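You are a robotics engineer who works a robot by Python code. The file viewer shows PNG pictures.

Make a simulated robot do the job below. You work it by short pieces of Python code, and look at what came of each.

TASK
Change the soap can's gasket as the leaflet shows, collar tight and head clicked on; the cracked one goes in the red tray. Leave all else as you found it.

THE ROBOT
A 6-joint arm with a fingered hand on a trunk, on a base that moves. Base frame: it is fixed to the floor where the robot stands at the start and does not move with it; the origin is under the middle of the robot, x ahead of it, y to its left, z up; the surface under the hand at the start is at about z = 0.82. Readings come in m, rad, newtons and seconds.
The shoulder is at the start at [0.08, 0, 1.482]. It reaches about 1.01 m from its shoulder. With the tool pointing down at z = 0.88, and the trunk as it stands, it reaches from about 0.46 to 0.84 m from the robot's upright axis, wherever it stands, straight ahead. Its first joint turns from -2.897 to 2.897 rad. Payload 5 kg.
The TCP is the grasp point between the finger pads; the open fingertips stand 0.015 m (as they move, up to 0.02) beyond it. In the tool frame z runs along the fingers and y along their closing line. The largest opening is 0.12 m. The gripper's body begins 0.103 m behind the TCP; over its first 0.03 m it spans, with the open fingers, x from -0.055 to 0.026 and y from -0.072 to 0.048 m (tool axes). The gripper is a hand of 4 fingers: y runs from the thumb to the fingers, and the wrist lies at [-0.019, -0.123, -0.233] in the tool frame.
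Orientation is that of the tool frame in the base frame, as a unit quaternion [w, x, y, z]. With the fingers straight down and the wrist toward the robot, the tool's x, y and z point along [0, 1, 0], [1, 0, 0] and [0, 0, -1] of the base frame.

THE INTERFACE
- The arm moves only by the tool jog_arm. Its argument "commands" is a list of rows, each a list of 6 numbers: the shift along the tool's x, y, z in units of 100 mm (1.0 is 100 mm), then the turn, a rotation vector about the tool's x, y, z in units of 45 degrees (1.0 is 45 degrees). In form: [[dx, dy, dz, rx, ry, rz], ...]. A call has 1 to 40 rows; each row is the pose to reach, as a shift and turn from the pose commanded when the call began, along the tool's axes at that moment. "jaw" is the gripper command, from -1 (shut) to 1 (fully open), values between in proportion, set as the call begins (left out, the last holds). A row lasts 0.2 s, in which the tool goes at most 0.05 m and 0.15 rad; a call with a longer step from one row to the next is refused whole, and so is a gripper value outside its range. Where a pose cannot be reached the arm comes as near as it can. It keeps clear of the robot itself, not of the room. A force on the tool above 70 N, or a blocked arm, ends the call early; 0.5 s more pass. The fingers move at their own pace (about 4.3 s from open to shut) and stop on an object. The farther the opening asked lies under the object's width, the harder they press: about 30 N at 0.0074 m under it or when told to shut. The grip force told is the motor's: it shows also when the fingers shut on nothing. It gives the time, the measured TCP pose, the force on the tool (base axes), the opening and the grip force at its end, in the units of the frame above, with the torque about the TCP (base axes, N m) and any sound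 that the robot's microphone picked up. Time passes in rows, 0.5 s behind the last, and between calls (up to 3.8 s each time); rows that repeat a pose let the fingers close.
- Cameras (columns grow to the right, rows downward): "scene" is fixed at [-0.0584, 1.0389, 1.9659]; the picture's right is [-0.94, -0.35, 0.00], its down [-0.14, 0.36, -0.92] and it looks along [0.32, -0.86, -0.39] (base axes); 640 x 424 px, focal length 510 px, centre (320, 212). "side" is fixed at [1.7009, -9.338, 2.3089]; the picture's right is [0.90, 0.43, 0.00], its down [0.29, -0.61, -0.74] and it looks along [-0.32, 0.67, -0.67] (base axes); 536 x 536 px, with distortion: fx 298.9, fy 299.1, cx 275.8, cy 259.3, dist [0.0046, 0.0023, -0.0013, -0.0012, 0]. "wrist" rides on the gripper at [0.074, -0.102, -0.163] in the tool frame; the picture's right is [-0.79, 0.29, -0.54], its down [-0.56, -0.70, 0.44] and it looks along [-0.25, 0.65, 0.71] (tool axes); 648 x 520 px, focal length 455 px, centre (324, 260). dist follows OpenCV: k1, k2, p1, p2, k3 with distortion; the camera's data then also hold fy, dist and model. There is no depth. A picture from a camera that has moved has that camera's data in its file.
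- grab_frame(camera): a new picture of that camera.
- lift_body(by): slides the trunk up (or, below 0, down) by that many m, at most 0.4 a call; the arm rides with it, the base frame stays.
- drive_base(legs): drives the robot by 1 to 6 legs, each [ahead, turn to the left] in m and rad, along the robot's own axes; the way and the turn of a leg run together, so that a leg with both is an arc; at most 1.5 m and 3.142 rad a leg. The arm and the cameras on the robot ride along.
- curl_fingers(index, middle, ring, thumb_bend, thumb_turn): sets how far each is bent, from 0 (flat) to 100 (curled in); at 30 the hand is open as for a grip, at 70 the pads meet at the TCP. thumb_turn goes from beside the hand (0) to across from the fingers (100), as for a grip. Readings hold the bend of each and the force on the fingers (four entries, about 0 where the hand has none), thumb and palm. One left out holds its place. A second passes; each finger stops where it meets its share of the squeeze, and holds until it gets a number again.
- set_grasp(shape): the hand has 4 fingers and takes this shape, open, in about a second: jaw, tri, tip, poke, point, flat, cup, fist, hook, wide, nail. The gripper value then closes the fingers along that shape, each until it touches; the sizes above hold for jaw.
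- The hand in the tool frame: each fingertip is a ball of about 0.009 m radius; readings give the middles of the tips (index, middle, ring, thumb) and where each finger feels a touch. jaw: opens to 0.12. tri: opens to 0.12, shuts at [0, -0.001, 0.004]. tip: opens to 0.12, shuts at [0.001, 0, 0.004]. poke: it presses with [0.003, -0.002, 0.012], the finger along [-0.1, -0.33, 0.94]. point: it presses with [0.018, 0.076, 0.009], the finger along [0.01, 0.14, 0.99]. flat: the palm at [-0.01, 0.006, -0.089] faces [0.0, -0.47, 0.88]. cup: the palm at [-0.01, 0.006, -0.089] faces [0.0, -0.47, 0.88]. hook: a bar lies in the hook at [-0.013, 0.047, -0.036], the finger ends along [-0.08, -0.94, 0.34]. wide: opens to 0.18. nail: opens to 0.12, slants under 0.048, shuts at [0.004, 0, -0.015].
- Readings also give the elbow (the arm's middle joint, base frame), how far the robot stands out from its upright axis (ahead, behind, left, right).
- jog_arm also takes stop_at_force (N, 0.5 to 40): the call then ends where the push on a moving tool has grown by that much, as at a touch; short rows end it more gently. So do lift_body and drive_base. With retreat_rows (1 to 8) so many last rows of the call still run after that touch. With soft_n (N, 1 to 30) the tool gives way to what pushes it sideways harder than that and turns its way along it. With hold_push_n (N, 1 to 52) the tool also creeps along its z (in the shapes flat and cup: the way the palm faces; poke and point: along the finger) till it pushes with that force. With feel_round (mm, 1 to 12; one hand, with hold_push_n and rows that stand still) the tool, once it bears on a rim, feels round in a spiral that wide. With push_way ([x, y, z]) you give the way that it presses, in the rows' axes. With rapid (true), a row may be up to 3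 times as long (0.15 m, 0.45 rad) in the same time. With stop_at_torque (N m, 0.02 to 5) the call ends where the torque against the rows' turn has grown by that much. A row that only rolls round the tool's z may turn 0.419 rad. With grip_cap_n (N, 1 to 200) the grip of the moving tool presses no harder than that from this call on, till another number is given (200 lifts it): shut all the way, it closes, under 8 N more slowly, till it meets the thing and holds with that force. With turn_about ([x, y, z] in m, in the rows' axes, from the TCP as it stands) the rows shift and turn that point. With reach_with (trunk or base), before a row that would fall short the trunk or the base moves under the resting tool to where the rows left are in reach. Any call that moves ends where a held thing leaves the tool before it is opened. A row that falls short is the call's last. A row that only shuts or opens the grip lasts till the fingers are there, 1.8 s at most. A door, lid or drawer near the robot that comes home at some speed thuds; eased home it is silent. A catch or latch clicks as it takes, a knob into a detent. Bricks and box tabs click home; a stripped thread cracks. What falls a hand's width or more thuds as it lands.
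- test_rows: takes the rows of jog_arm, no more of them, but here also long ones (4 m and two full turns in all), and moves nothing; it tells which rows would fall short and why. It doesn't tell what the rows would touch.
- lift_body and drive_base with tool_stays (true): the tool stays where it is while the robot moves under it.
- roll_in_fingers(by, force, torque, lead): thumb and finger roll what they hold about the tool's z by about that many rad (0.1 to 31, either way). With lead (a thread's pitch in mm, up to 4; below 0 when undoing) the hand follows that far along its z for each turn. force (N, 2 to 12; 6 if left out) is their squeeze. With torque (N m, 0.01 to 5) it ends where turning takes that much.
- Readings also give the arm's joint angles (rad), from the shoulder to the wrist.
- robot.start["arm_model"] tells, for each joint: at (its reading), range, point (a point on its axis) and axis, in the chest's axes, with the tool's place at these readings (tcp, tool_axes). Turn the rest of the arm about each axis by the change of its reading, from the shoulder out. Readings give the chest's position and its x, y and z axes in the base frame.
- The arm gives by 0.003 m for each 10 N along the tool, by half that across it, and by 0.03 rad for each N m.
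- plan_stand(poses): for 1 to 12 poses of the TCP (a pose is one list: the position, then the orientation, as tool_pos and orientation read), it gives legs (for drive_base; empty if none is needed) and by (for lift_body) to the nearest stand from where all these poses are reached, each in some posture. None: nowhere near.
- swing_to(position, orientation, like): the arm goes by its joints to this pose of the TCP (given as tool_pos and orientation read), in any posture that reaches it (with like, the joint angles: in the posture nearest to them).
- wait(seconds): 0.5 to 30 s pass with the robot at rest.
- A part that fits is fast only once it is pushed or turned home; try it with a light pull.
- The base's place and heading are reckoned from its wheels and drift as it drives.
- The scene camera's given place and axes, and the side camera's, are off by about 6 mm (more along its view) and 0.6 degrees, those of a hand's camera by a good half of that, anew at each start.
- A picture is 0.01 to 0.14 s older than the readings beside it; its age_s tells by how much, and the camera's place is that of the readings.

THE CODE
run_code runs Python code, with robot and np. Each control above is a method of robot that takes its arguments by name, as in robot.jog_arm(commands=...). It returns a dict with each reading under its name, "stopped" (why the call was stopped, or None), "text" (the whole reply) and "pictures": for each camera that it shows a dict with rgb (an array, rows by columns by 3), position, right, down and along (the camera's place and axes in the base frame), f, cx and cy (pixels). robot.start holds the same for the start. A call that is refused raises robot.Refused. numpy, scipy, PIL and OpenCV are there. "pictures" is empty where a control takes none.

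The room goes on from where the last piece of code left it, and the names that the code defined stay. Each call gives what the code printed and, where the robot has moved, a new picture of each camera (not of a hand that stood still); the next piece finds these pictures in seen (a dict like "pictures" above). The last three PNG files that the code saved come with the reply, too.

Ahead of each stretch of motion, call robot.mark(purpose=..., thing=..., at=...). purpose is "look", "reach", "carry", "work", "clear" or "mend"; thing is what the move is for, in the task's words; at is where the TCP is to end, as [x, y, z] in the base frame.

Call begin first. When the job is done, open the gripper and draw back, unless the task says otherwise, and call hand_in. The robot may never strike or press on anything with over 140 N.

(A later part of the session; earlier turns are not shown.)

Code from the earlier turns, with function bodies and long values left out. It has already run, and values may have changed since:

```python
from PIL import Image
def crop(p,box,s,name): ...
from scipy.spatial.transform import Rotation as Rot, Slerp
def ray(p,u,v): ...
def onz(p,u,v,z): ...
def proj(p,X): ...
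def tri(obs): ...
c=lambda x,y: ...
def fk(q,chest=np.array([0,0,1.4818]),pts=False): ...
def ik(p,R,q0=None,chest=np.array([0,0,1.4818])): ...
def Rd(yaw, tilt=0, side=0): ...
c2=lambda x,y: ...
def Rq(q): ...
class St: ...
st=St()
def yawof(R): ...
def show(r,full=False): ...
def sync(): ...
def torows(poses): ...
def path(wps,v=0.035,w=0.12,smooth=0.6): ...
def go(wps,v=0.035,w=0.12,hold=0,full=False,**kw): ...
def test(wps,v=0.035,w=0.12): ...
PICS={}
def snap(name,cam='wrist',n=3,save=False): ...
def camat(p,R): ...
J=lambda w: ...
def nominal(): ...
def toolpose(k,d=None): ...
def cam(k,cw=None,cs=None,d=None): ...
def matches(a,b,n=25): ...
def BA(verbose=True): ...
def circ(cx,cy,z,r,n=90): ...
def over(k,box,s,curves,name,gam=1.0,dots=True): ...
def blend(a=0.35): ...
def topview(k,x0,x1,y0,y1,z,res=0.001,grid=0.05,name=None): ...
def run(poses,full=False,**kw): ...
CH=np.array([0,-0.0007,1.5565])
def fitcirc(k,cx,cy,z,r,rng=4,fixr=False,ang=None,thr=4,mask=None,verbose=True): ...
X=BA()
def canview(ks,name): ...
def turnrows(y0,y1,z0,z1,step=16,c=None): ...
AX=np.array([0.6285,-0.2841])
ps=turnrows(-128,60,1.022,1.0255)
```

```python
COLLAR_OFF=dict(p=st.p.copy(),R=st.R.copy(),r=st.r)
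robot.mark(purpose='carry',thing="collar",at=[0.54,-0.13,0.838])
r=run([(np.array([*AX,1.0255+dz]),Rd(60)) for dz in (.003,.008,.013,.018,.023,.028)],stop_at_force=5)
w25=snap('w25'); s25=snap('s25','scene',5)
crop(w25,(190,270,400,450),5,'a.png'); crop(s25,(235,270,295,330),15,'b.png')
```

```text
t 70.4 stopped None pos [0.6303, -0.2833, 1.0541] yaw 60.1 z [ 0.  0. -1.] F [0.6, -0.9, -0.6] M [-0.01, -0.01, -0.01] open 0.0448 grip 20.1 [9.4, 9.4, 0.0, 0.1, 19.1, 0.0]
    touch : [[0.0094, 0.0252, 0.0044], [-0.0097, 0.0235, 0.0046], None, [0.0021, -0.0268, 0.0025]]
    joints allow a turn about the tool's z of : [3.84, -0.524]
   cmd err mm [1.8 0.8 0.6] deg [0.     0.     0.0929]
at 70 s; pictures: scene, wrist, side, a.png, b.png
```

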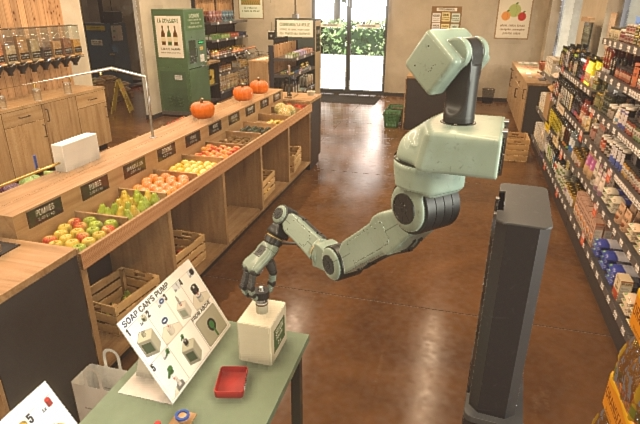

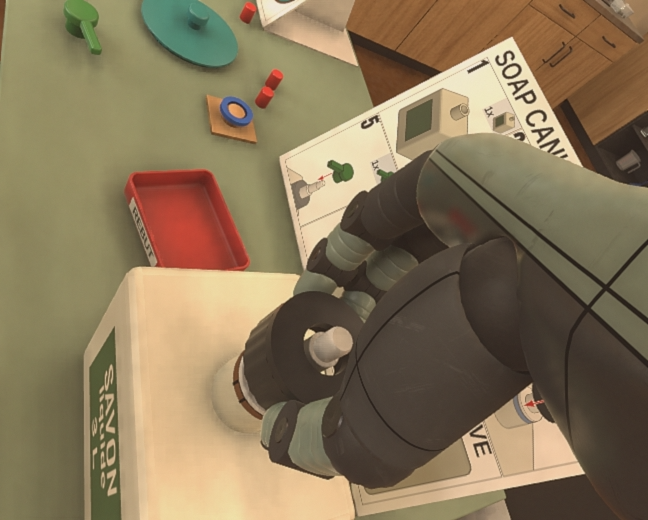

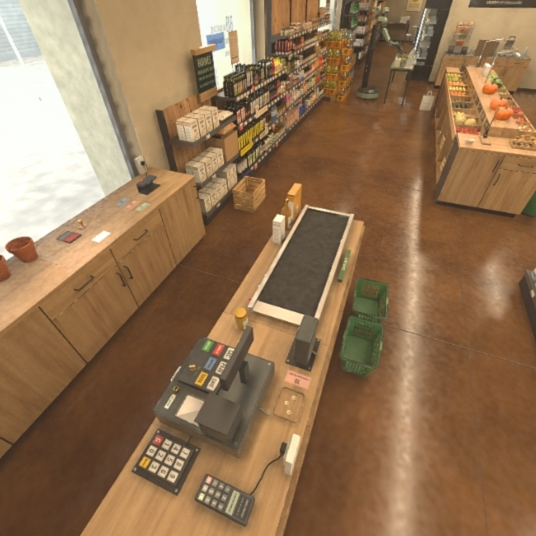

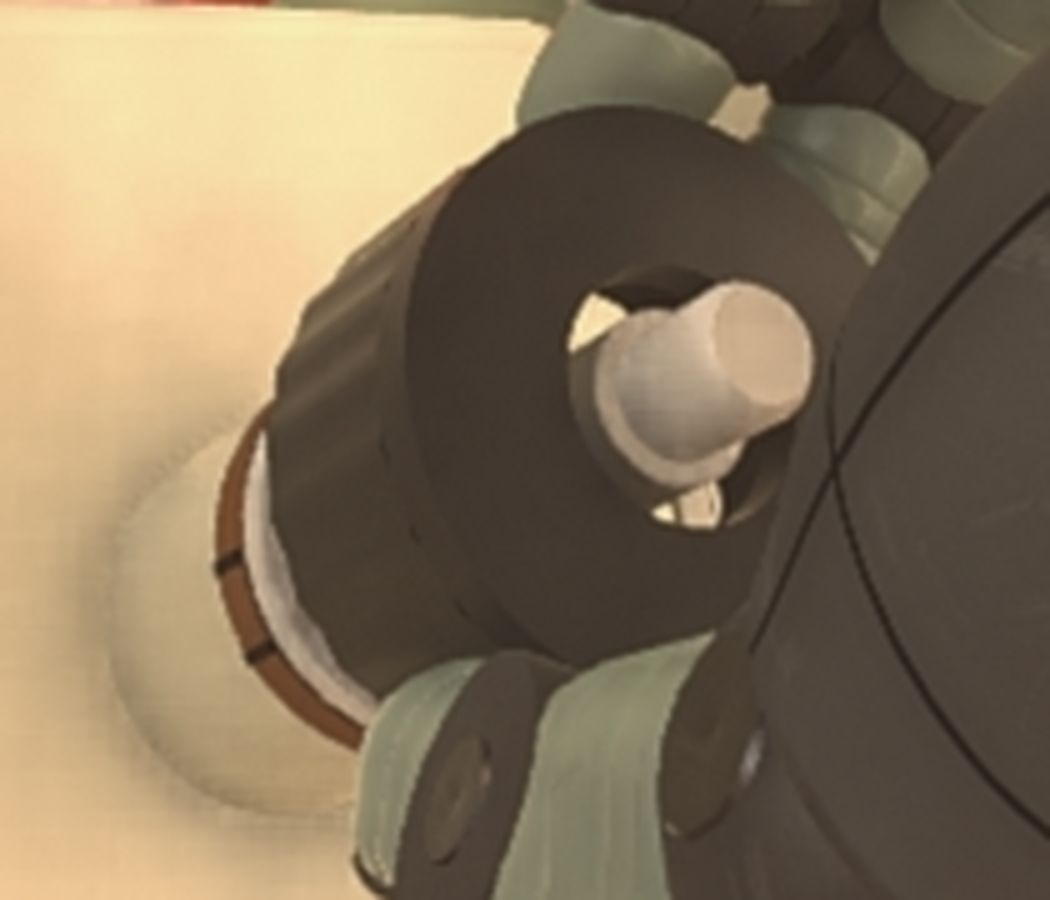

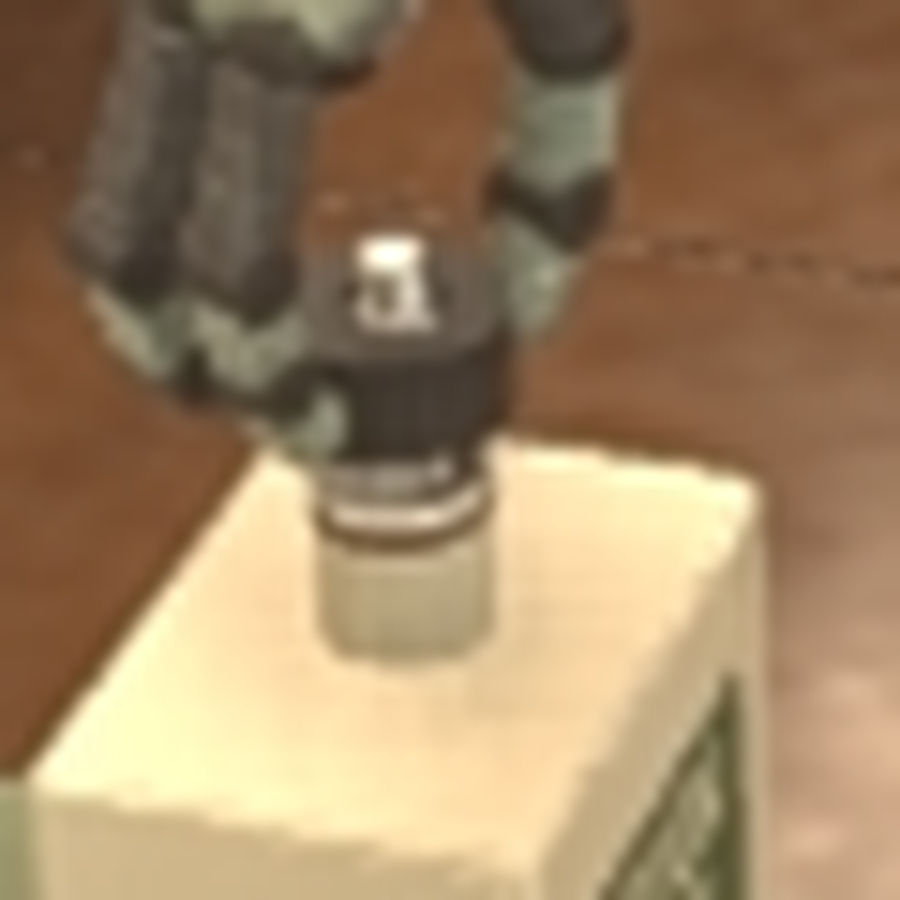

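```python
C=cam('w25')
for n,a,b in [('rimFL',(126,178),c(718,808)),('rimBL',(210,171),c(572,805)),('rimBR',(248,264),c(610,682))]:
    print(n,tri([(C,*a),(cam('s0'),*b)]))
print('gask',tri([(C,236.5,110),(cam('w7'),267.5,311)]))
print([onz(cam('s0'),*c(*a),0.843) for a in [(718,808),(572,805),(610,682),(741,685)]])
topview('w25',0.44,0.82,-0.25,0.3,0.82,0.0005,name='a.png')
```

```text
rimFL (array([ 0.5824, -0.0492,  0.8443]), [array([-1.6731,  0.2165]), array([-0.4496, -0.1673])])
rimBL (array([ 0.6656, -0.0173,  0.8468]), [array([-0.7537,  0.1116]), array([-0.2238, -0.1297])])
rimBR (array([ 0.7014, -0.1247,  0.8477]), [array([-0.7793,  0.1461]), array([-0.202 , -0.1288])])
gask (array([0.7063, 0.0957, 0.8393]), [array([-0.4976,  0.1177]), array([ 0.4406, -0.4925])])
[array([ 0.5815, -0.0504,  0.843 ]), array([ 0.6671, -0.0206,  0.843 ]), array([ 0.7036, -0.1293,  0.843 ]), array([ 0.6215, -0.1574,  0.843 ])]
at 70 s; pictures: a.png
```

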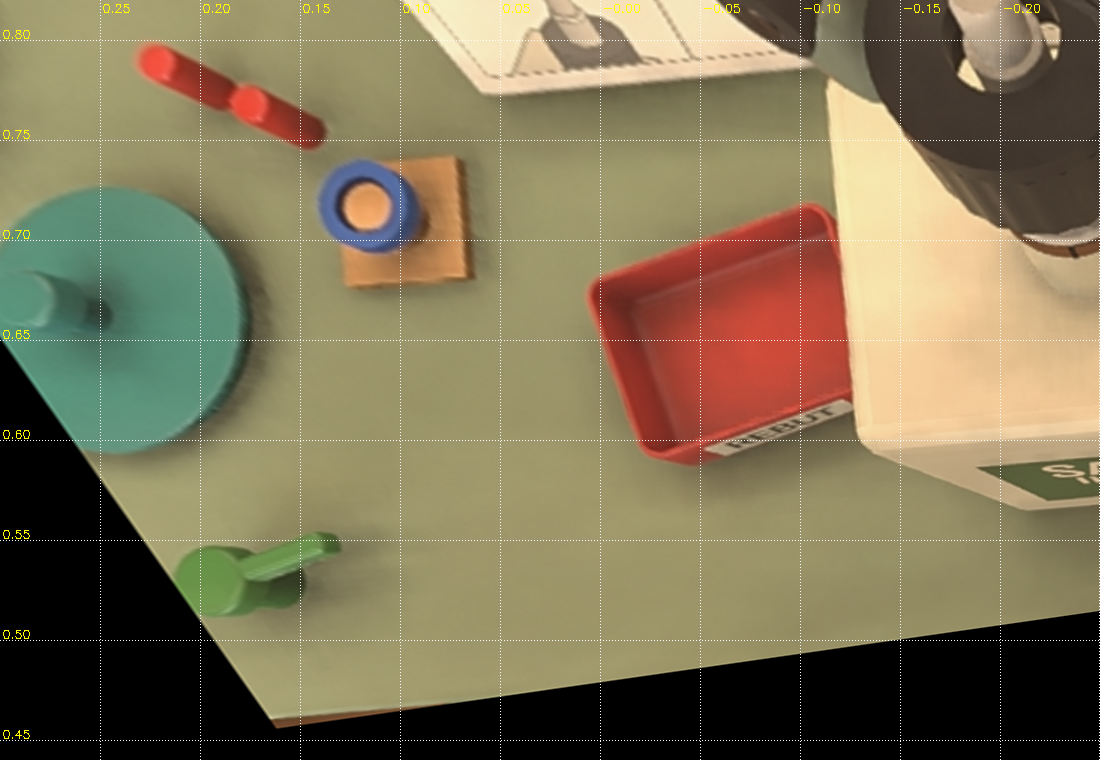

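```python
blend(0.4)
robot.mark(purpose='carry',thing="collar",at=[0.532,-0.125,0.837])
r=go([([*AX,1.112],Rd(58))],v=0.02); blend()
w26=snap('w26'); s26=snap('s26','scene',5)
wp=[([0.60,-0.235,1.112],Rd(42)),([0.535,-0.125,1.05],Rd(14)),([0.532,-0.125,0.848],Rd(10))]
test(wp)
r=go(wp); blend()
w27=snap('w27')
p0=st.p.copy()
r=run([(p0-[0,0,0.0015*i],st.R) for i in range(1,12)],stop_at_force=3)
w28=snap('w28'); s28=snap('s28','scene',5)
crop(w26,(170,280,400,470),5,'a.png'); crop(s26,(235,270,295,330),15,'b.png')
```

```text
t 71.9 stopped None pos [0.6283, -0.2841, 1.1113] yaw 58.1 z [ 0.0008 -0.0044 -1.    ] F [0.4, -0.1, -0.4] M [0.03, 0.0, 0.01] open 0.0448 grip 20.4 [9.4, 9.5, 0.0, 0.0, 19.1, 0.0]
    touch : [[0.0092, 0.0257, 0.0053], [-0.0102, 0.024, 0.0054], None, [0.0026, -0.0261, 0.0026]]
    joints allow a turn about the tool's z of : [3.142, -0.698]
   cmd err mm [-0.2  0.  -0.7] deg [-0.252 -0.047  0.062]
every row is in reach
fingertips at the last pose, as now bent (base frame): [[0.56, -0.108, 0.843], [0.564, -0.13, 0.843], [0.531, -0.158, 0.926], [0.498, -0.131, 0.845]]
t 75.1 stopped None pos [0.5323, -0.1252, 0.848] yaw 10.4 z [ 0.0054  0.0033 -1.    ] F [0.5, -0.4, 0.2] M [0.01, 0.0, 0.0] open 0.0453 grip 20.0 [10.9, 9.9, 0.0, 0.0, 19.5, 0.0]
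    touch : [[0.009, 0.025, 0.005], [-0.0102, 0.0235, 0.0053], None, [0.0003, -0.0269, 0.0031]]
    joints allow a turn about the tool's z of : [3.142, -1.92]
   cmd err mm [ 0.3 -0.2  0. ] deg [ 0.1897 -0.3088  0.3889]
t 77.5 stopped stopped in row 10: the force on the tool changed by as much as was asked; the commanded pose now lies on the row's line, as far along as the tool got pos [0.5314, -0.1246, 0.836] yaw 10.4 z [ 0.0069  0.002  -1.    ] F [0.1, -0.1, 0.7] M [-0.03, -0.02, 0.01] open 0.0447 grip 20.2 [10.4, 10.3, 0.0, 0.0, 19.7, 0.1]
    touch : [[0.0089, 0.025, 0.0053], [-0.0099, 0.025, 0.0053], None, [-0.0002, -0.0273, 0.0026]]
    joints allow a turn about the tool's z of : [2.967, -1.92]
    stopped in row 10 : the force on the tool changed by as much as was asked; the commanded pose now lies on the row's line, as far along as the tool got
   cmd err mm [-0.705  0.47   0.   ] deg [ 0.0498 -0.2886  0.2526]
at 78 s; pictures: scene, wrist, side, a.png, b.png
```

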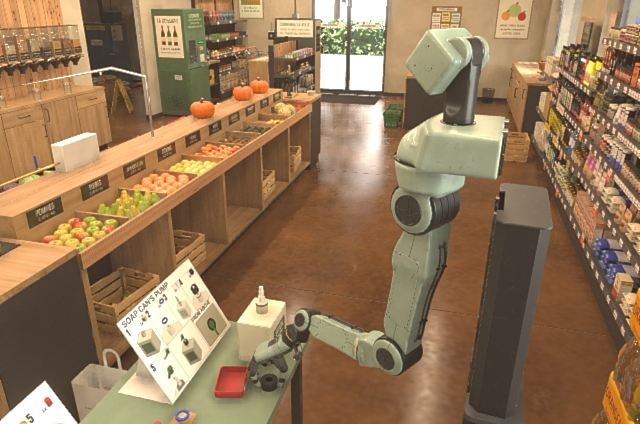

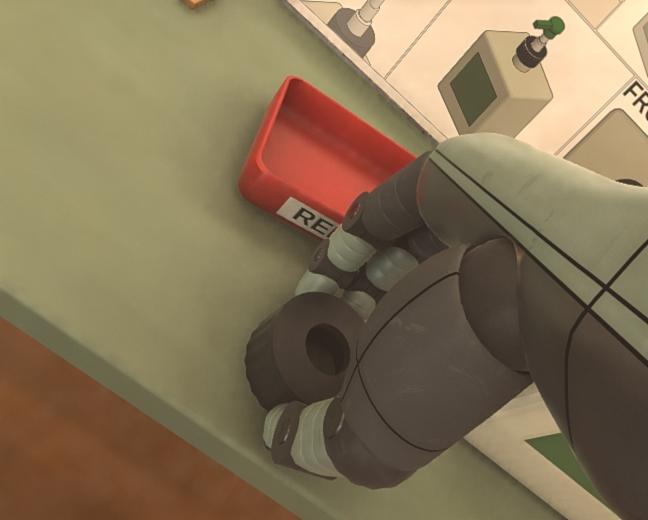

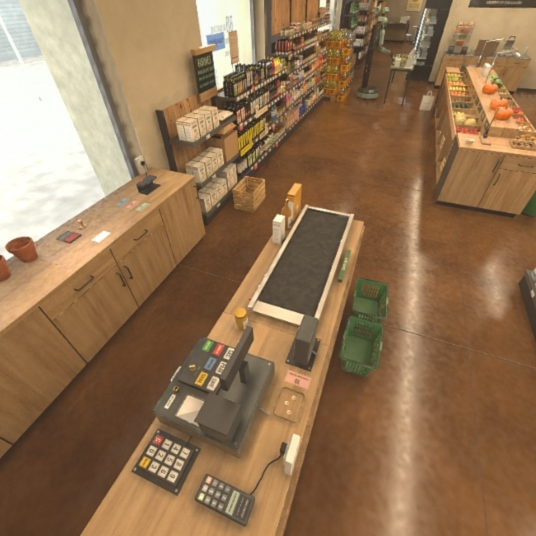

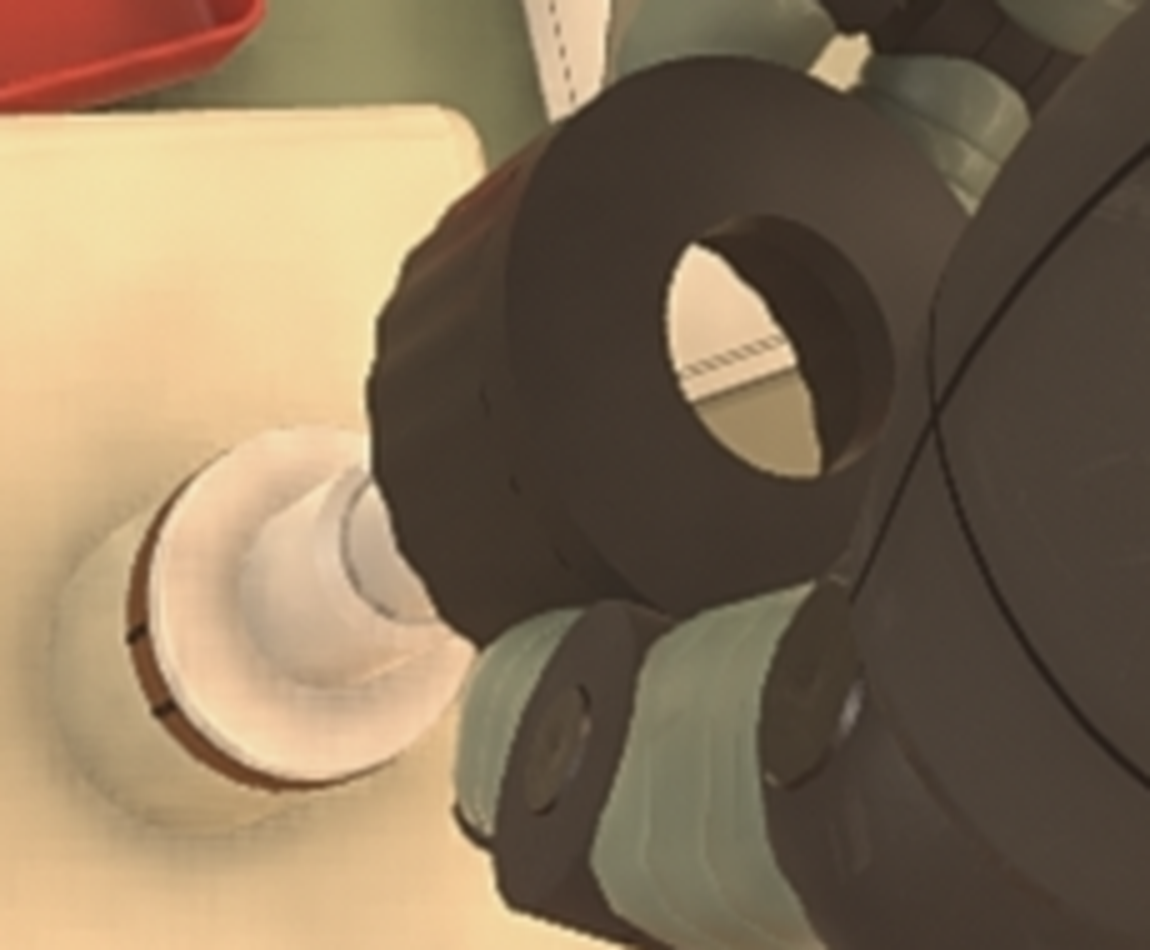

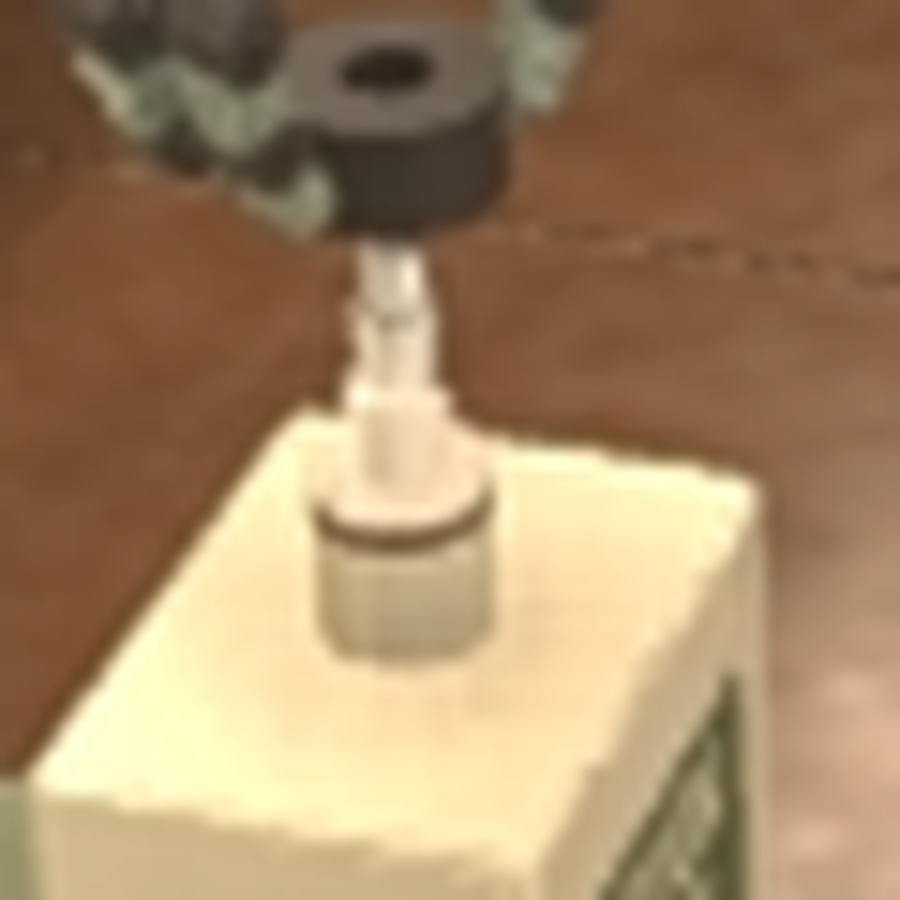

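```python
COLLAR_SET=dict(p=st.p.copy(),R=st.R.copy(),r=st.r)
cs=[circ(*AX,1.043,.011),circ(*AX,1.0205,.0205),circ(*AX,1.0205,.011),circ(*AX,1.012,.021),circ(*AX,0.98,.0205)]
over('w26',(170,350,290,460),9,cs,'a.png',1.0)
cs2=cs+[circ(*AX,1.076,.0055),circ(*AX,1.062,.008)]
over('s28',(240,270,290,325),18,cs2,'b.png')
U=np.array([1,0.136,-0.114]);U/=np.linalg.norm(U)
def Rside(h,u=None):
    u=U if u is None else u
    zt=np.array([0,0,1.])-u*u[2];zt/=np.linalg.norm(zt)
    A=np.array([zt,np.cross(u,zt),u]).T
    return Rot.from_euler('z',h,degrees=True).as_matrix()@A.T
def jpath(wps,q0=None,p0=None,R0=None,step=3):
    sp,sR=st.p,st.R
    if p0 is not None: st.p,st.R=np.array(p0),R0
    ps=path(wps);st.p,st.R=sp,sR
    q=np.array(st.r['joint angles'] if q0 is None else q0);Q=[]
    for i,(p,R) in enumerate(ps):
        q,e=ik(p,R,q,CH);Q.append(q)
        if i%step==0 or i==len(ps)-1 or e>1e-4:
            o=fk(q,CH,True)[2];print(i,p.round(3),q.round(2),'%.4f'%e,'elbow',o[3].round(2),'wrist',o[5].round(2))
    return Q
for h in (10,30,45):
    print('h',h);R=Rside(h);G=np.array([*AX,1.041])
    jpath([([0.532,-0.125,0.90],Rd(10)),([0.55,-0.18,1.06],Slerp([0,1],Rot.from_matrix([Rd(10),R]))(0.6).as_matrix()),(G-0.06*R[:,2],R),(G,R),(G+[0,0,.18],R),([0.61,0.06,1.0],Rd(-33)),([0.61,0.06,0.846],Rd(-33))],step=5)
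```

```text
h 10
0 [ 0.532 -0.125  0.851] [ 0.46 -0.    0.    1.5   0.44 -0.99 -0.78] 0.0000 elbow [ 0.11 -0.02  1.15] wrist [ 0.41 -0.17  1.08]
5 [ 0.538 -0.144  0.955] [ 0.62 -0.08  0.    1.75  0.67 -1.07 -0.61] 0.0000 elbow [ 0.09 -0.01  1.15] wrist [ 0.37 -0.2   1.15]
10 [ 0.547 -0.171  1.035] [ 0.75 -0.16  0.    1.83  1.   -0.87 -0.4 ] 0.0000 elbow [0.06 0.02 1.15] wrist [ 0.31 -0.21  1.14]
15 [ 0.56  -0.239  1.054] [ 0.78 -0.16  0.    1.65  1.5  -0.53 -0.45] 0.0000 elbow [0.06 0.02 1.15] wrist [ 0.3  -0.22  1.08]
18 [ 0.572 -0.289  1.048] [ 0.74 -0.1   0.    1.47  2.13 -0.34 -0.79] 0.0003 elbow [0.08 0.   1.15] wrist [ 0.32 -0.22  1.04]
19 [ 0.596 -0.29   1.045] [ 0.68 -0.06  0.    1.41  2.32 -0.3  -0.95] 0.0009 elbow [ 0.09 -0.01  1.15] wrist [ 0.34 -0.21  1.04]
20 [ 0.623 -0.285  1.048] [ 0.63 -0.01  0.    1.37  2.45 -0.26 -1.07] 0.0014 elbow [ 0.11 -0.02  1.15] wrist [ 0.37 -0.21  1.04]
22 [ 0.628 -0.284  1.11 ] [ 0.61 -0.04  0.    1.58  1.76 -0.15 -0.37] 0.0016 elbow [ 0.1  -0.01  1.15] wrist [ 0.38 -0.21  1.1 ]
23 [ 0.628 -0.284  1.144] [ 0.61 -0.05  0.    1.68  1.14 -0.17  0.26] 0.0022 elbow [ 0.1  -0.01  1.15] wrist [ 0.38 -0.21  1.13]
24 [ 0.628 -0.284  1.178] [ 0.61 -0.05  0.    1.79  0.68 -0.23  0.72] 0.0002 elbow [ 0.1  -0.01  1.15] wrist [ 0.38 -0.21  1.17]
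25 [ 0.628 -0.282  1.209] [ 0.61 -0.04  0.    1.88  0.49 -0.31  0.93] 0.0000 elbow [ 0.1  -0.01  1.15] wrist [ 0.38 -0.21  1.2 ]
30 [ 0.622 -0.163  1.144] [ 0.4  -0.12  0.    2.06  0.09 -0.7   0.89] 0.0000 elbow [0.07 0.   1.15] wrist [ 0.38 -0.13  1.23]
35 [ 0.615 -0.036  1.062] [ 0.01 -0.04  0.    2.02 -0.29 -1.15  0.85] 0.0000 elbow [ 0.1  -0.    1.15] wrist [ 0.43 -0.01  1.25]
40 [0.61  0.06  0.959] [-0.26  0.13  0.    1.65 -0.48 -1.34  0.84] 0.0000 elbow [0.17 0.02 1.16] wrist [0.5  0.11 1.19]
44 [0.61  0.06  0.846] [-0.26  0.15  0.    1.3  -0.54 -1.05  1.02] 0.0000 elbow [0.18 0.02 1.16] wrist [0.5  0.11 1.08]
h 30
0 [ 0.532 -0.125  0.852] [ 0.46 -0.    0.    1.5   0.44 -0.99 -0.78] 0.0000 elbow [ 0.11 -0.02  1.15] wrist [ 0.41 -0.17  1.08]
5 [ 0.539 -0.146  0.962] [ 0.65 -0.03  0.    1.73  0.72 -1.16 -0.63] 0.0000 elbow [ 0.1  -0.02  1.15] wrist [ 0.37 -0.22  1.15]
10 [ 0.549 -0.178  1.052] [ 0.83 -0.06  0.    1.76  1.1  -1.09 -0.39] 0.0000 elbow [ 0.09 -0.01  1.15] wrist [ 0.32 -0.26  1.15]
15 [ 0.571 -0.283  1.051] [ 0.95  0.06  0.    1.36  1.61 -0.9  -0.45] 0.0000 elbow [ 0.12 -0.05  1.15] wrist [ 0.31 -0.32  1.06]
20 [ 0.628 -0.284  1.107] [ 0.81  0.09  0.    1.43  1.62 -0.69 -0.25] 0.0000 elbow [ 0.13 -0.05  1.15] wrist [ 0.36 -0.3   1.1 ]
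25 [ 0.626 -0.237  1.191] [ 0.74  0.03  0.    1.87  0.99 -0.8   0.33] 0.0000 elbow [ 0.12 -0.04  1.15] wrist [ 0.36 -0.26  1.22]
30 [ 0.619 -0.1    1.103] [ 0.34 -0.05  0.    2.05  0.2  -1.01  0.59] 0.0000 elbow [ 0.1  -0.01  1.15] wrist [ 0.4  -0.11  1.25]
35 [0.611 0.037 1.015] [-0.19  0.09  0.    1.84 -0.4  -1.39  0.77] 0.0000 elbow [0.16 0.01 1.15] wrist [0.48 0.08 1.24]
40 [0.61  0.06  0.862] [-0.26  0.14  0.    1.36 -0.53 -1.09  0.99] 0.0000 elbow [0.17 0.02 1.16] wrist [0.5  0.11 1.09]
41 [0.61  0.06  0.846] [-0.26  0.15  0.    1.3  -0.54 -1.05  1.02] 0.0000 elbow [0.18 0.02 1.16] wrist [0.5  0.11 1.08]
h 45
0 [ 0.532 -0.125  0.851] [ 0.46 -0.    0.    1.5   0.44 -0.99 -0.78] 0.0000 elbow [ 0.11 -0.02  1.15] wrist [ 0.41 -0.17  1.08]
5 [ 0.539 -0.148  0.966] [ 0.67  0.01  0.    1.7   0.74 -1.24 -0.64] 0.0000 elbow [ 0.11 -0.03  1.15] wrist [ 0.38 -0.24  1.16]
10 [ 0.551 -0.185  1.057] [ 0.87  0.05  0.    1.65  1.16 -1.27 -0.4 ] 0.0000 elbow [ 0.12 -0.04  1.15] wrist [ 0.34 -0.31  1.16]
15 [ 0.584 -0.313  1.049] [ 1.    0.31  0.    0.98  1.65 -1.18 -0.51] 0.0000 elbow [ 0.17 -0.14  1.18] wrist [ 0.33 -0.4   1.05]
20 [ 0.628 -0.284  1.137] [ 0.89  0.23  0.    1.33  1.57 -1.03 -0.18] 0.0000 elbow [ 0.16 -0.1   1.17] wrist [ 0.38 -0.37  1.13]
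25 [ 0.625 -0.213  1.175] [ 0.77  0.12  0.    1.8   1.06 -1.07  0.2 ] 0.0000 elbow [ 0.14 -0.06  1.16] wrist [ 0.38 -0.29  1.24]
30 [ 0.617 -0.074  1.086] [ 0.3  -0.01  0.    2.03  0.21 -1.14  0.5 ] 0.0000 elbow [ 0.11 -0.01  1.15] wrist [ 0.42 -0.11  1.26]
35 [0.61  0.057 0.992] [-0.26  0.14  0.    1.74 -0.47 -1.43  0.79] 0.0000 elbow [0.17 0.02 1.16] wrist [0.5  0.11 1.23]
40 [0.61  0.06  0.846] [-0.26  0.15  0.    1.3  -0.54 -1.05  1.02] 0.0000 elbow [0.18 0.02 1.16] wrist [0.5  0.11 1.08]
at 78 s; pictures: a.png, b.png
```

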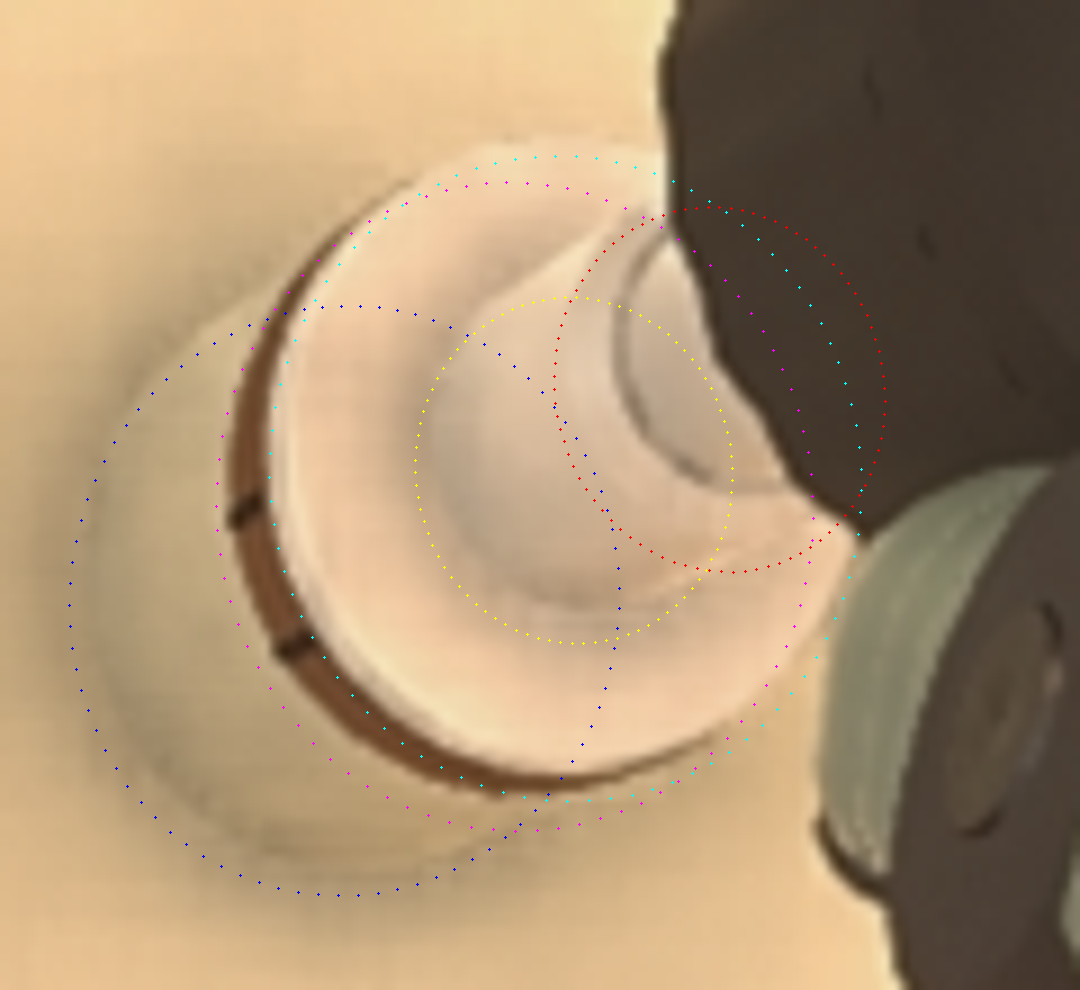

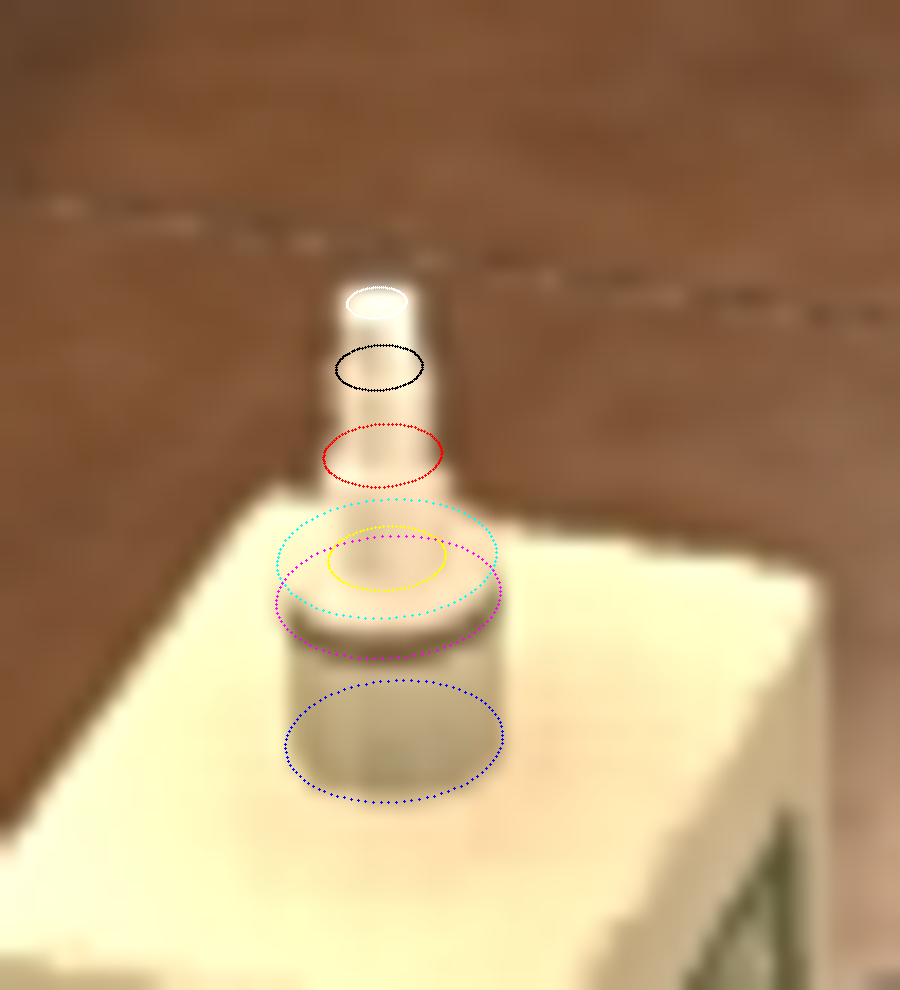

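```python
def handpts(w):
    S=[]
    def seg(a,b,r,n=4):
        for t in np.linspace(0,1,n): S.append([*(np.array(a)*(1-t)+np.array(b)*t),r])
    for x in (.011,-.011):
        seg((x,w/2+.009,.005),(x,w/2+.028,-.025),.0095);seg((x,w/2+.028,-.025),(x,.045,-.085),.012)
    seg((-.034,.035,-.03),(-.034,-.008,-.06),.011);seg((-.034,.035,-.03),(-.036,.04,-.085),.012)
    seg((0,-w/2-.01,.003),(0,-w/2-.018,-.03),.011);seg((0,-w/2-.02,-.045),(0,-.05,-.11),.021)
    for x in (-.045,-.015,.014):
        for y in (-.065,-.01,.04):
            for z in (-.09,-.12,-.145): S.append([x,y,z,.016])
    S.append([.074,-.102,-.163,.028]);seg((-.015,-.05,-.15),(-.019,-.123,-.233),.05)
    return np.array(S)
def sdbox(Pn,c_,half,yaw=0,R=None):
    R=Rot.from_euler('z',yaw,degrees=True).as_matrix() if R is None else R
    d=np.abs((Pn-c_)@R)-half;return np.linalg.norm(np.maximum(d,0),axis=1)+np.minimum(d.max(1),0)
def sdcyl(Pn,xy,z0,z1,r):
    d=np.c_[np.linalg.norm(Pn[:,:2]-xy,axis=1)-r,np.abs(Pn[:,2]-(z0+z1)/2)-(z1-z0)/2];return np.linalg.norm(np.maximum(d,0),axis=1)+np.minimum(d.max(1),0)
la=X['lbr']-X['lbl'];la[2]=0;la/=np.linalg.norm(la);lb=X['ltl']-X['lbl'];lb-=la*(lb@la);lb/=np.linalg.norm(lb);LC=(X['lbl']+X['ltr'])/2
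OBS=dict(table=lambda Q:sdbox(Q,[0.72,0.35,0.80],[.275,.76,.02],4.5),can=lambda Q:sdbox(Q,[*AX,0.90],[.058,.076,.08],5),
 pump=lambda Q:np.minimum(sdcyl(Q,AX,1.02,1.043,.011),sdcyl(Q,AX,1.02,1.076,.008)),neck=lambda Q:sdcyl(Q,AX,.98,1.0205,.0205),
 collar=lambda Q:sdcyl(Q,[.532,-.125],.82,.846,.027),head=lambda Q:np.minimum(sdcyl(Q,[.53,.161],.82,.849,.016),sdbox(Q,[.541,.131,.842],[.005,.025,.005],20)),
 tray=lambda Q:sdbox(Q,[.6425,-.0885,.833],[.046,.06,.013],19.5),stand=lambda Q:np.minimum(sdcyl(Q,[.705,.0957],.82,.843,.021),sdbox(Q,[.705,.0957,.822],[.031,.031,.003],4.5)),
 pegs=lambda Q:np.minimum(sdcyl(Q,[.753,.148],.82,.846,.009),sdcyl(Q,[.772,.19],.82,.846,.009)),lid=lambda Q:np.minimum(sdcyl(Q,[.66,.237],.82,.828,.067),sdcyl(Q,[.66,.237],.82,.855,.015)),
 leaflet=lambda Q:sdbox(Q,LC,[.212,.153,.003],R=np.array([la,lb,np.cross(la,lb)]).T))
def clear(ps,w=0.06,extra=None,skip=()):
    H=handpts(w);H=H if extra is None else np.vstack([H,extra]);q=np.array(st.r['joint angles']);best={};dq=0;emax=0
    for i,(p,R) in enumerate(ps):
        q1,e=ik(p,R,q,np.array(st.r['chest position']));dq=max(dq,np.abs(q1-q).max());emax=max(emax,e);q=q1;o=fk(q,np.array(st.r['chest position']),True)[2]
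        Q=np.vstack([p+H[:,:3]@R.T,[o[3]*(1-t)+o[5]*t for t in np.linspace(0,1,7)]]);rr=np.r_[H[:,3],np.full(7,.06)]
        for n,f in OBS.items():
            if n in skip: continue
            d=f(Q)-rr;j=d.argmin()
            if n not in best or d[j]<best[n][0]: best[n]=(round(float(d[j]),3),i,int(j))
    print(len(ps),'rows; ik err %.4f dq %.2f'%(emax,dq),{k:v for k,v in best.items() if v[0]<0.06})
RS=Rside(30); PC=np.array([0,-0.0008,0.0042]); G=np.array([*AX,1.041])-RS@PC
mid=lambda A,B,t:Slerp([0,1],Rot.from_matrix([A,B]))(t).as_matrix()
hd=np.array([np.cos(np.radians(30)),np.sin(np.radians(30)),0])
wp=[([0.532,-0.125,0.89],Rd(10)),([0.525,-0.14,1.04],mid(Rd(10),RS,0.35)),(G-0.095*hd+[0,0.01,0.015],mid(Rd(10),RS,0.93)),(G-0.04*hd+[0,0,0.002],RS)]
ps=path(wp);clear(ps,0.062);test(wp)
```

```text
19 rows; ik err 0.0000 dq 0.09 {'table': (0.016, 0, 8), 'can': (0.026, 18, 20), 'pump': (0.036, 18, 24), 'neck': (0.03, 18, 24), 'collar': (0.003, 0, 24), 'tray': (0.015, 0, 1)}
every row is in reach
fingertips at the last pose, as now bent (base frame): [[0.611, -0.329, 1.059], [0.61, -0.332, 1.037], [0.52, -0.347, 1.02], [0.575, -0.276, 1.038]]
at 78 s; pictures: scene, wrist, side
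```

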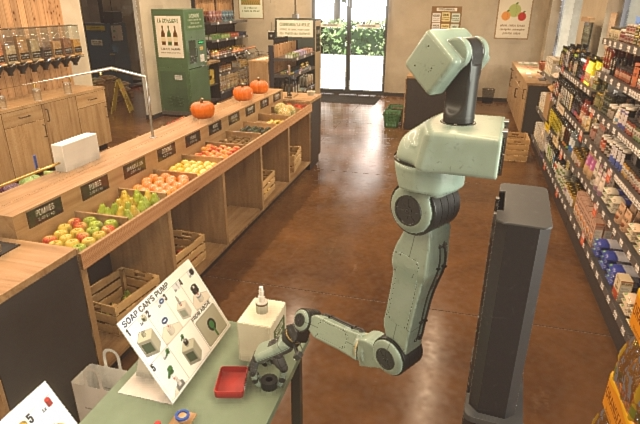

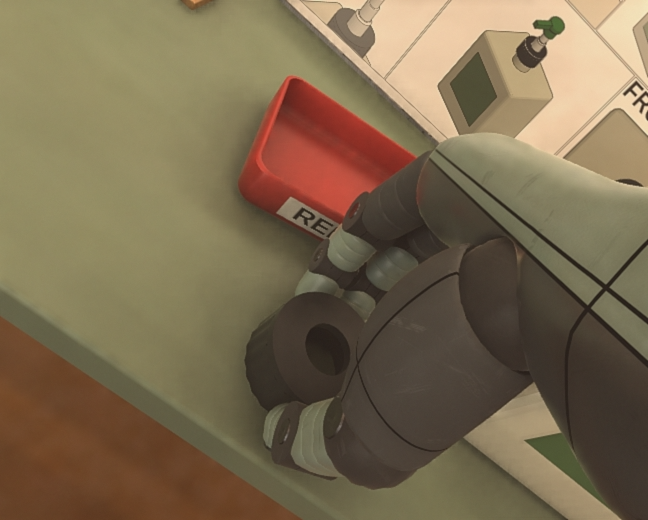

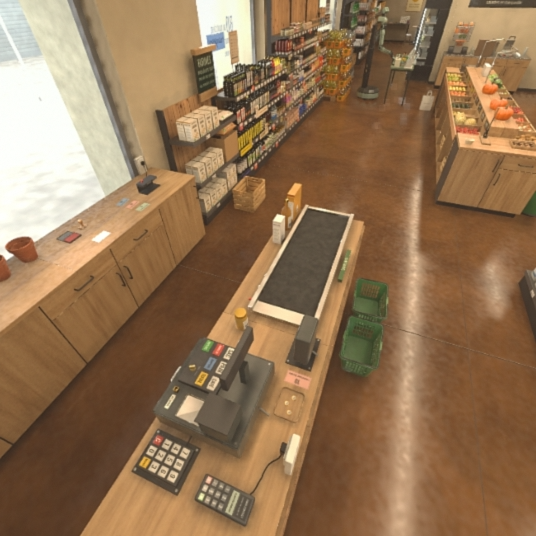

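```python
robot.mark(purpose='clear',thing="collar",at=[0.532,-0.125,0.89])
r=run([(st.p,st.R)],jaw=J(0.064))
w29=snap('w29')
robot.mark(purpose='reach',thing="pump",at=list(G))
r=go(wp); blend()
w30=snap('w30'); s30=snap('s30','scene',5)
over('w30',(200,230,400,450),5,cs2,'a.png'); over('s30',(235,265,320,330),12,cs2,'b.png')
print(r['fingertips'])
```

```text
t 79.2 stopped None pos [0.5314, -0.1245, 0.8357] yaw 10.4 z [ 0.0054  0.0033 -1.    ] F [-0.5, -0.7, -0.9] M [0.02, -0.04, 0.04] open 0.0638 grip 0.1 [0.1, 0.0, 0.1, 0.0, 0.0, 0.0]
    mean force : [-0.04, -0.04, 0.33]
    joints allow a turn about the tool's z of : [2.967, -1.92]
   cmd err mm [-0.705  0.57  -0.3  ] deg [ 0.1233 -0.2007  0.2528]
t 83.5 stopped None pos [0.591, -0.3065, 1.0425] yaw -59.1 z [ 0.8602  0.4971 -0.1135] F [1.2, -0.2, 0.2] M [0.01, -0.02, -0.01] open 0.0639 grip 0.0 [0.0, 0.0, 0.0, 0.1, 0.0, 0.1]
    joints allow a turn about the tool's z of : [2.793, -0.698]
   cmd err mm [ 0.3485  0.3672 -1.0786] deg [0.0251 0.0991 0.0146]
[[0.0111, 0.0409, 0.0042], [-0.0108, 0.0412, 0.005], [-0.0333, -0.008, -0.0666], [0.0001, -0.0407, 0.0028]]
at 83 s; pictures: scene, wrist, side, a.png, b.png
```

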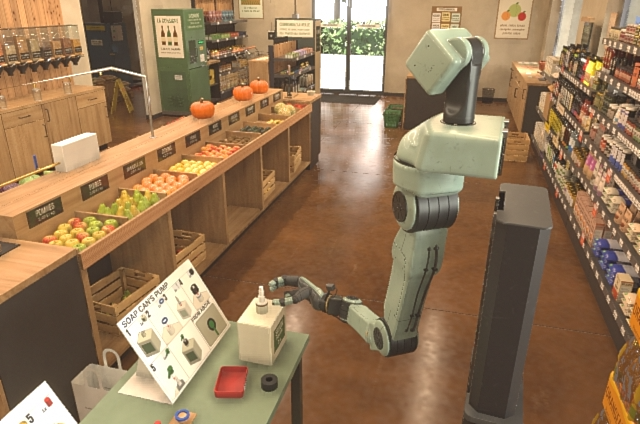

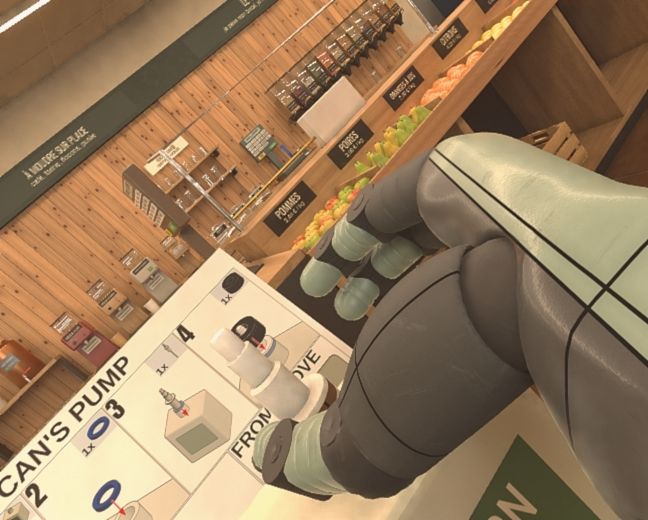

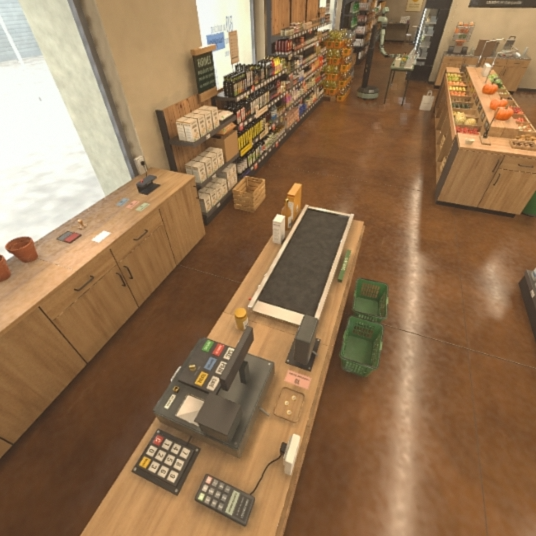

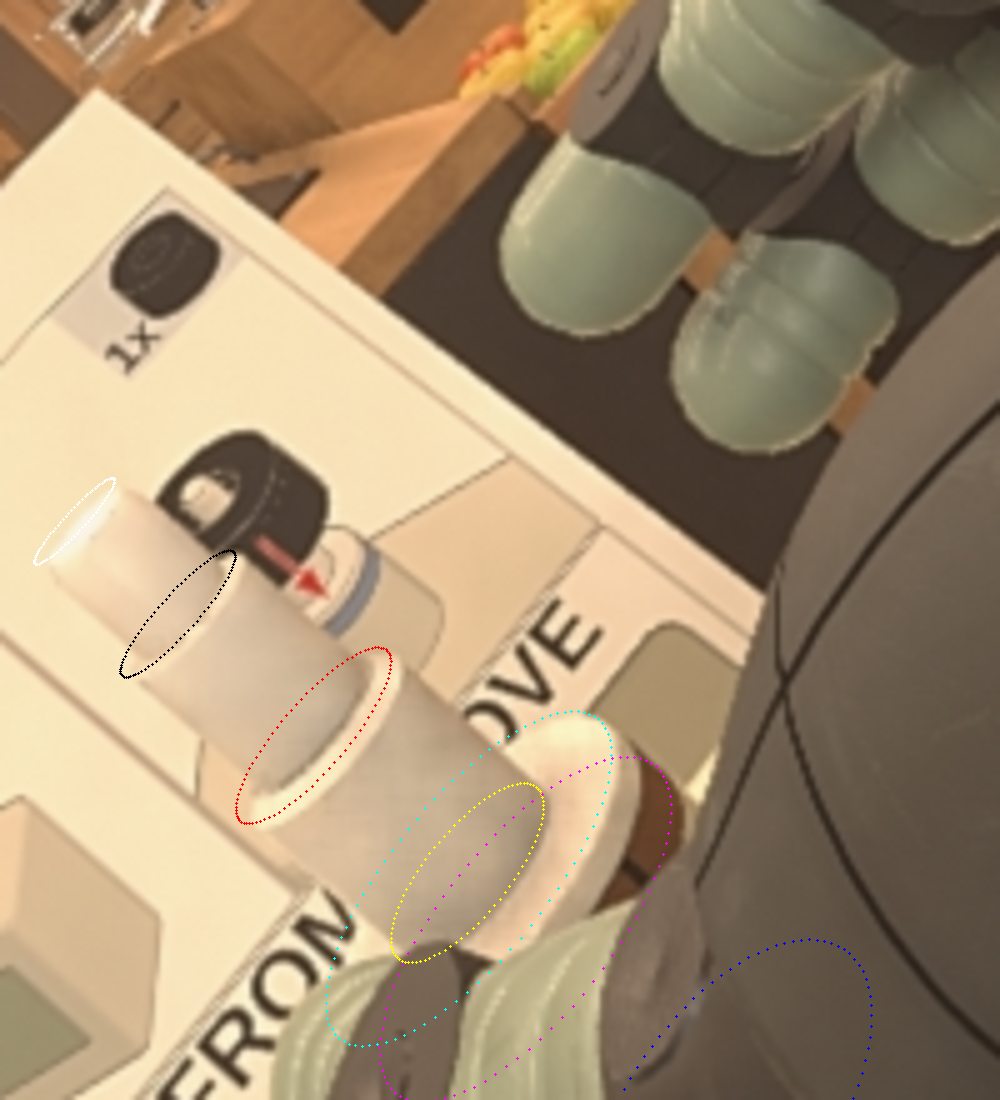

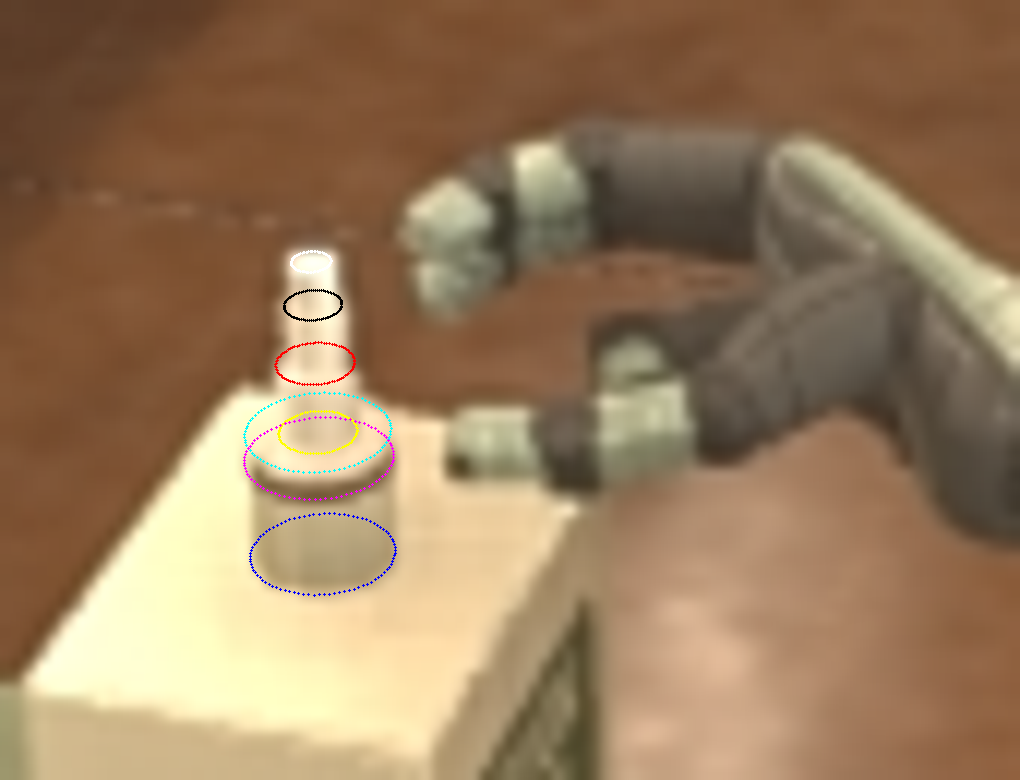

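```python
AX=np.array([0.6287,-0.2842])
PROF=[(1.075,.0055),(1.061,.008),(1.042,.011),(1.0195,.011),(1.0195,.0205),(1.0165,.0205),(1.011,.0205)]
cs2=[circ(*AX,z,r_) for z,r_ in PROF]
G=np.array([*AX,1.0405])-RS@PC
robot.mark(purpose='reach',thing="pump",at=list(G))
r=go([(G,RS)],v=0.012,jaw=J(0.038)); blend()
w31=snap('w31'); s31=snap('s31','scene',5)
over('w31',(220,260,400,440),6,cs2,'a.png')
print(r['fingertips'], np.array(r['tool_pos'])+np.array(r['fingertips'])@RS.T)
```

```text
t 84.9 stopped None pos [0.6244, -0.2859, 1.0426] yaw -59.1 z [ 0.8602  0.4971 -0.1135] F [0.3, 0.3, 0.7] M [0.02, 0.01, 0.0] open 0.039 grip 0.2 [0.1, 0.1, 0.1, 0.0, 0.0, 0.1]
    joints allow a turn about the tool's z of : [2.618, -0.698]
   cmd err mm [-1.0925  1.0672  1.5214] deg [0.0251 0.0991 0.0146]
[[0.0109, 0.0268, 0.0047], [-0.0114, 0.0266, 0.0041], [-0.0332, -0.008, -0.0647], [0.0002, -0.0297, 0.0028]] [[ 0.6424 -0.3045  1.0564]
 [ 0.6411 -0.3085  1.0345]
 [ 0.5637 -0.317   1.0161]
 [ 0.6117 -0.2592  1.0385]]
at 85 s; pictures: scene, wrist, side, a.png
```

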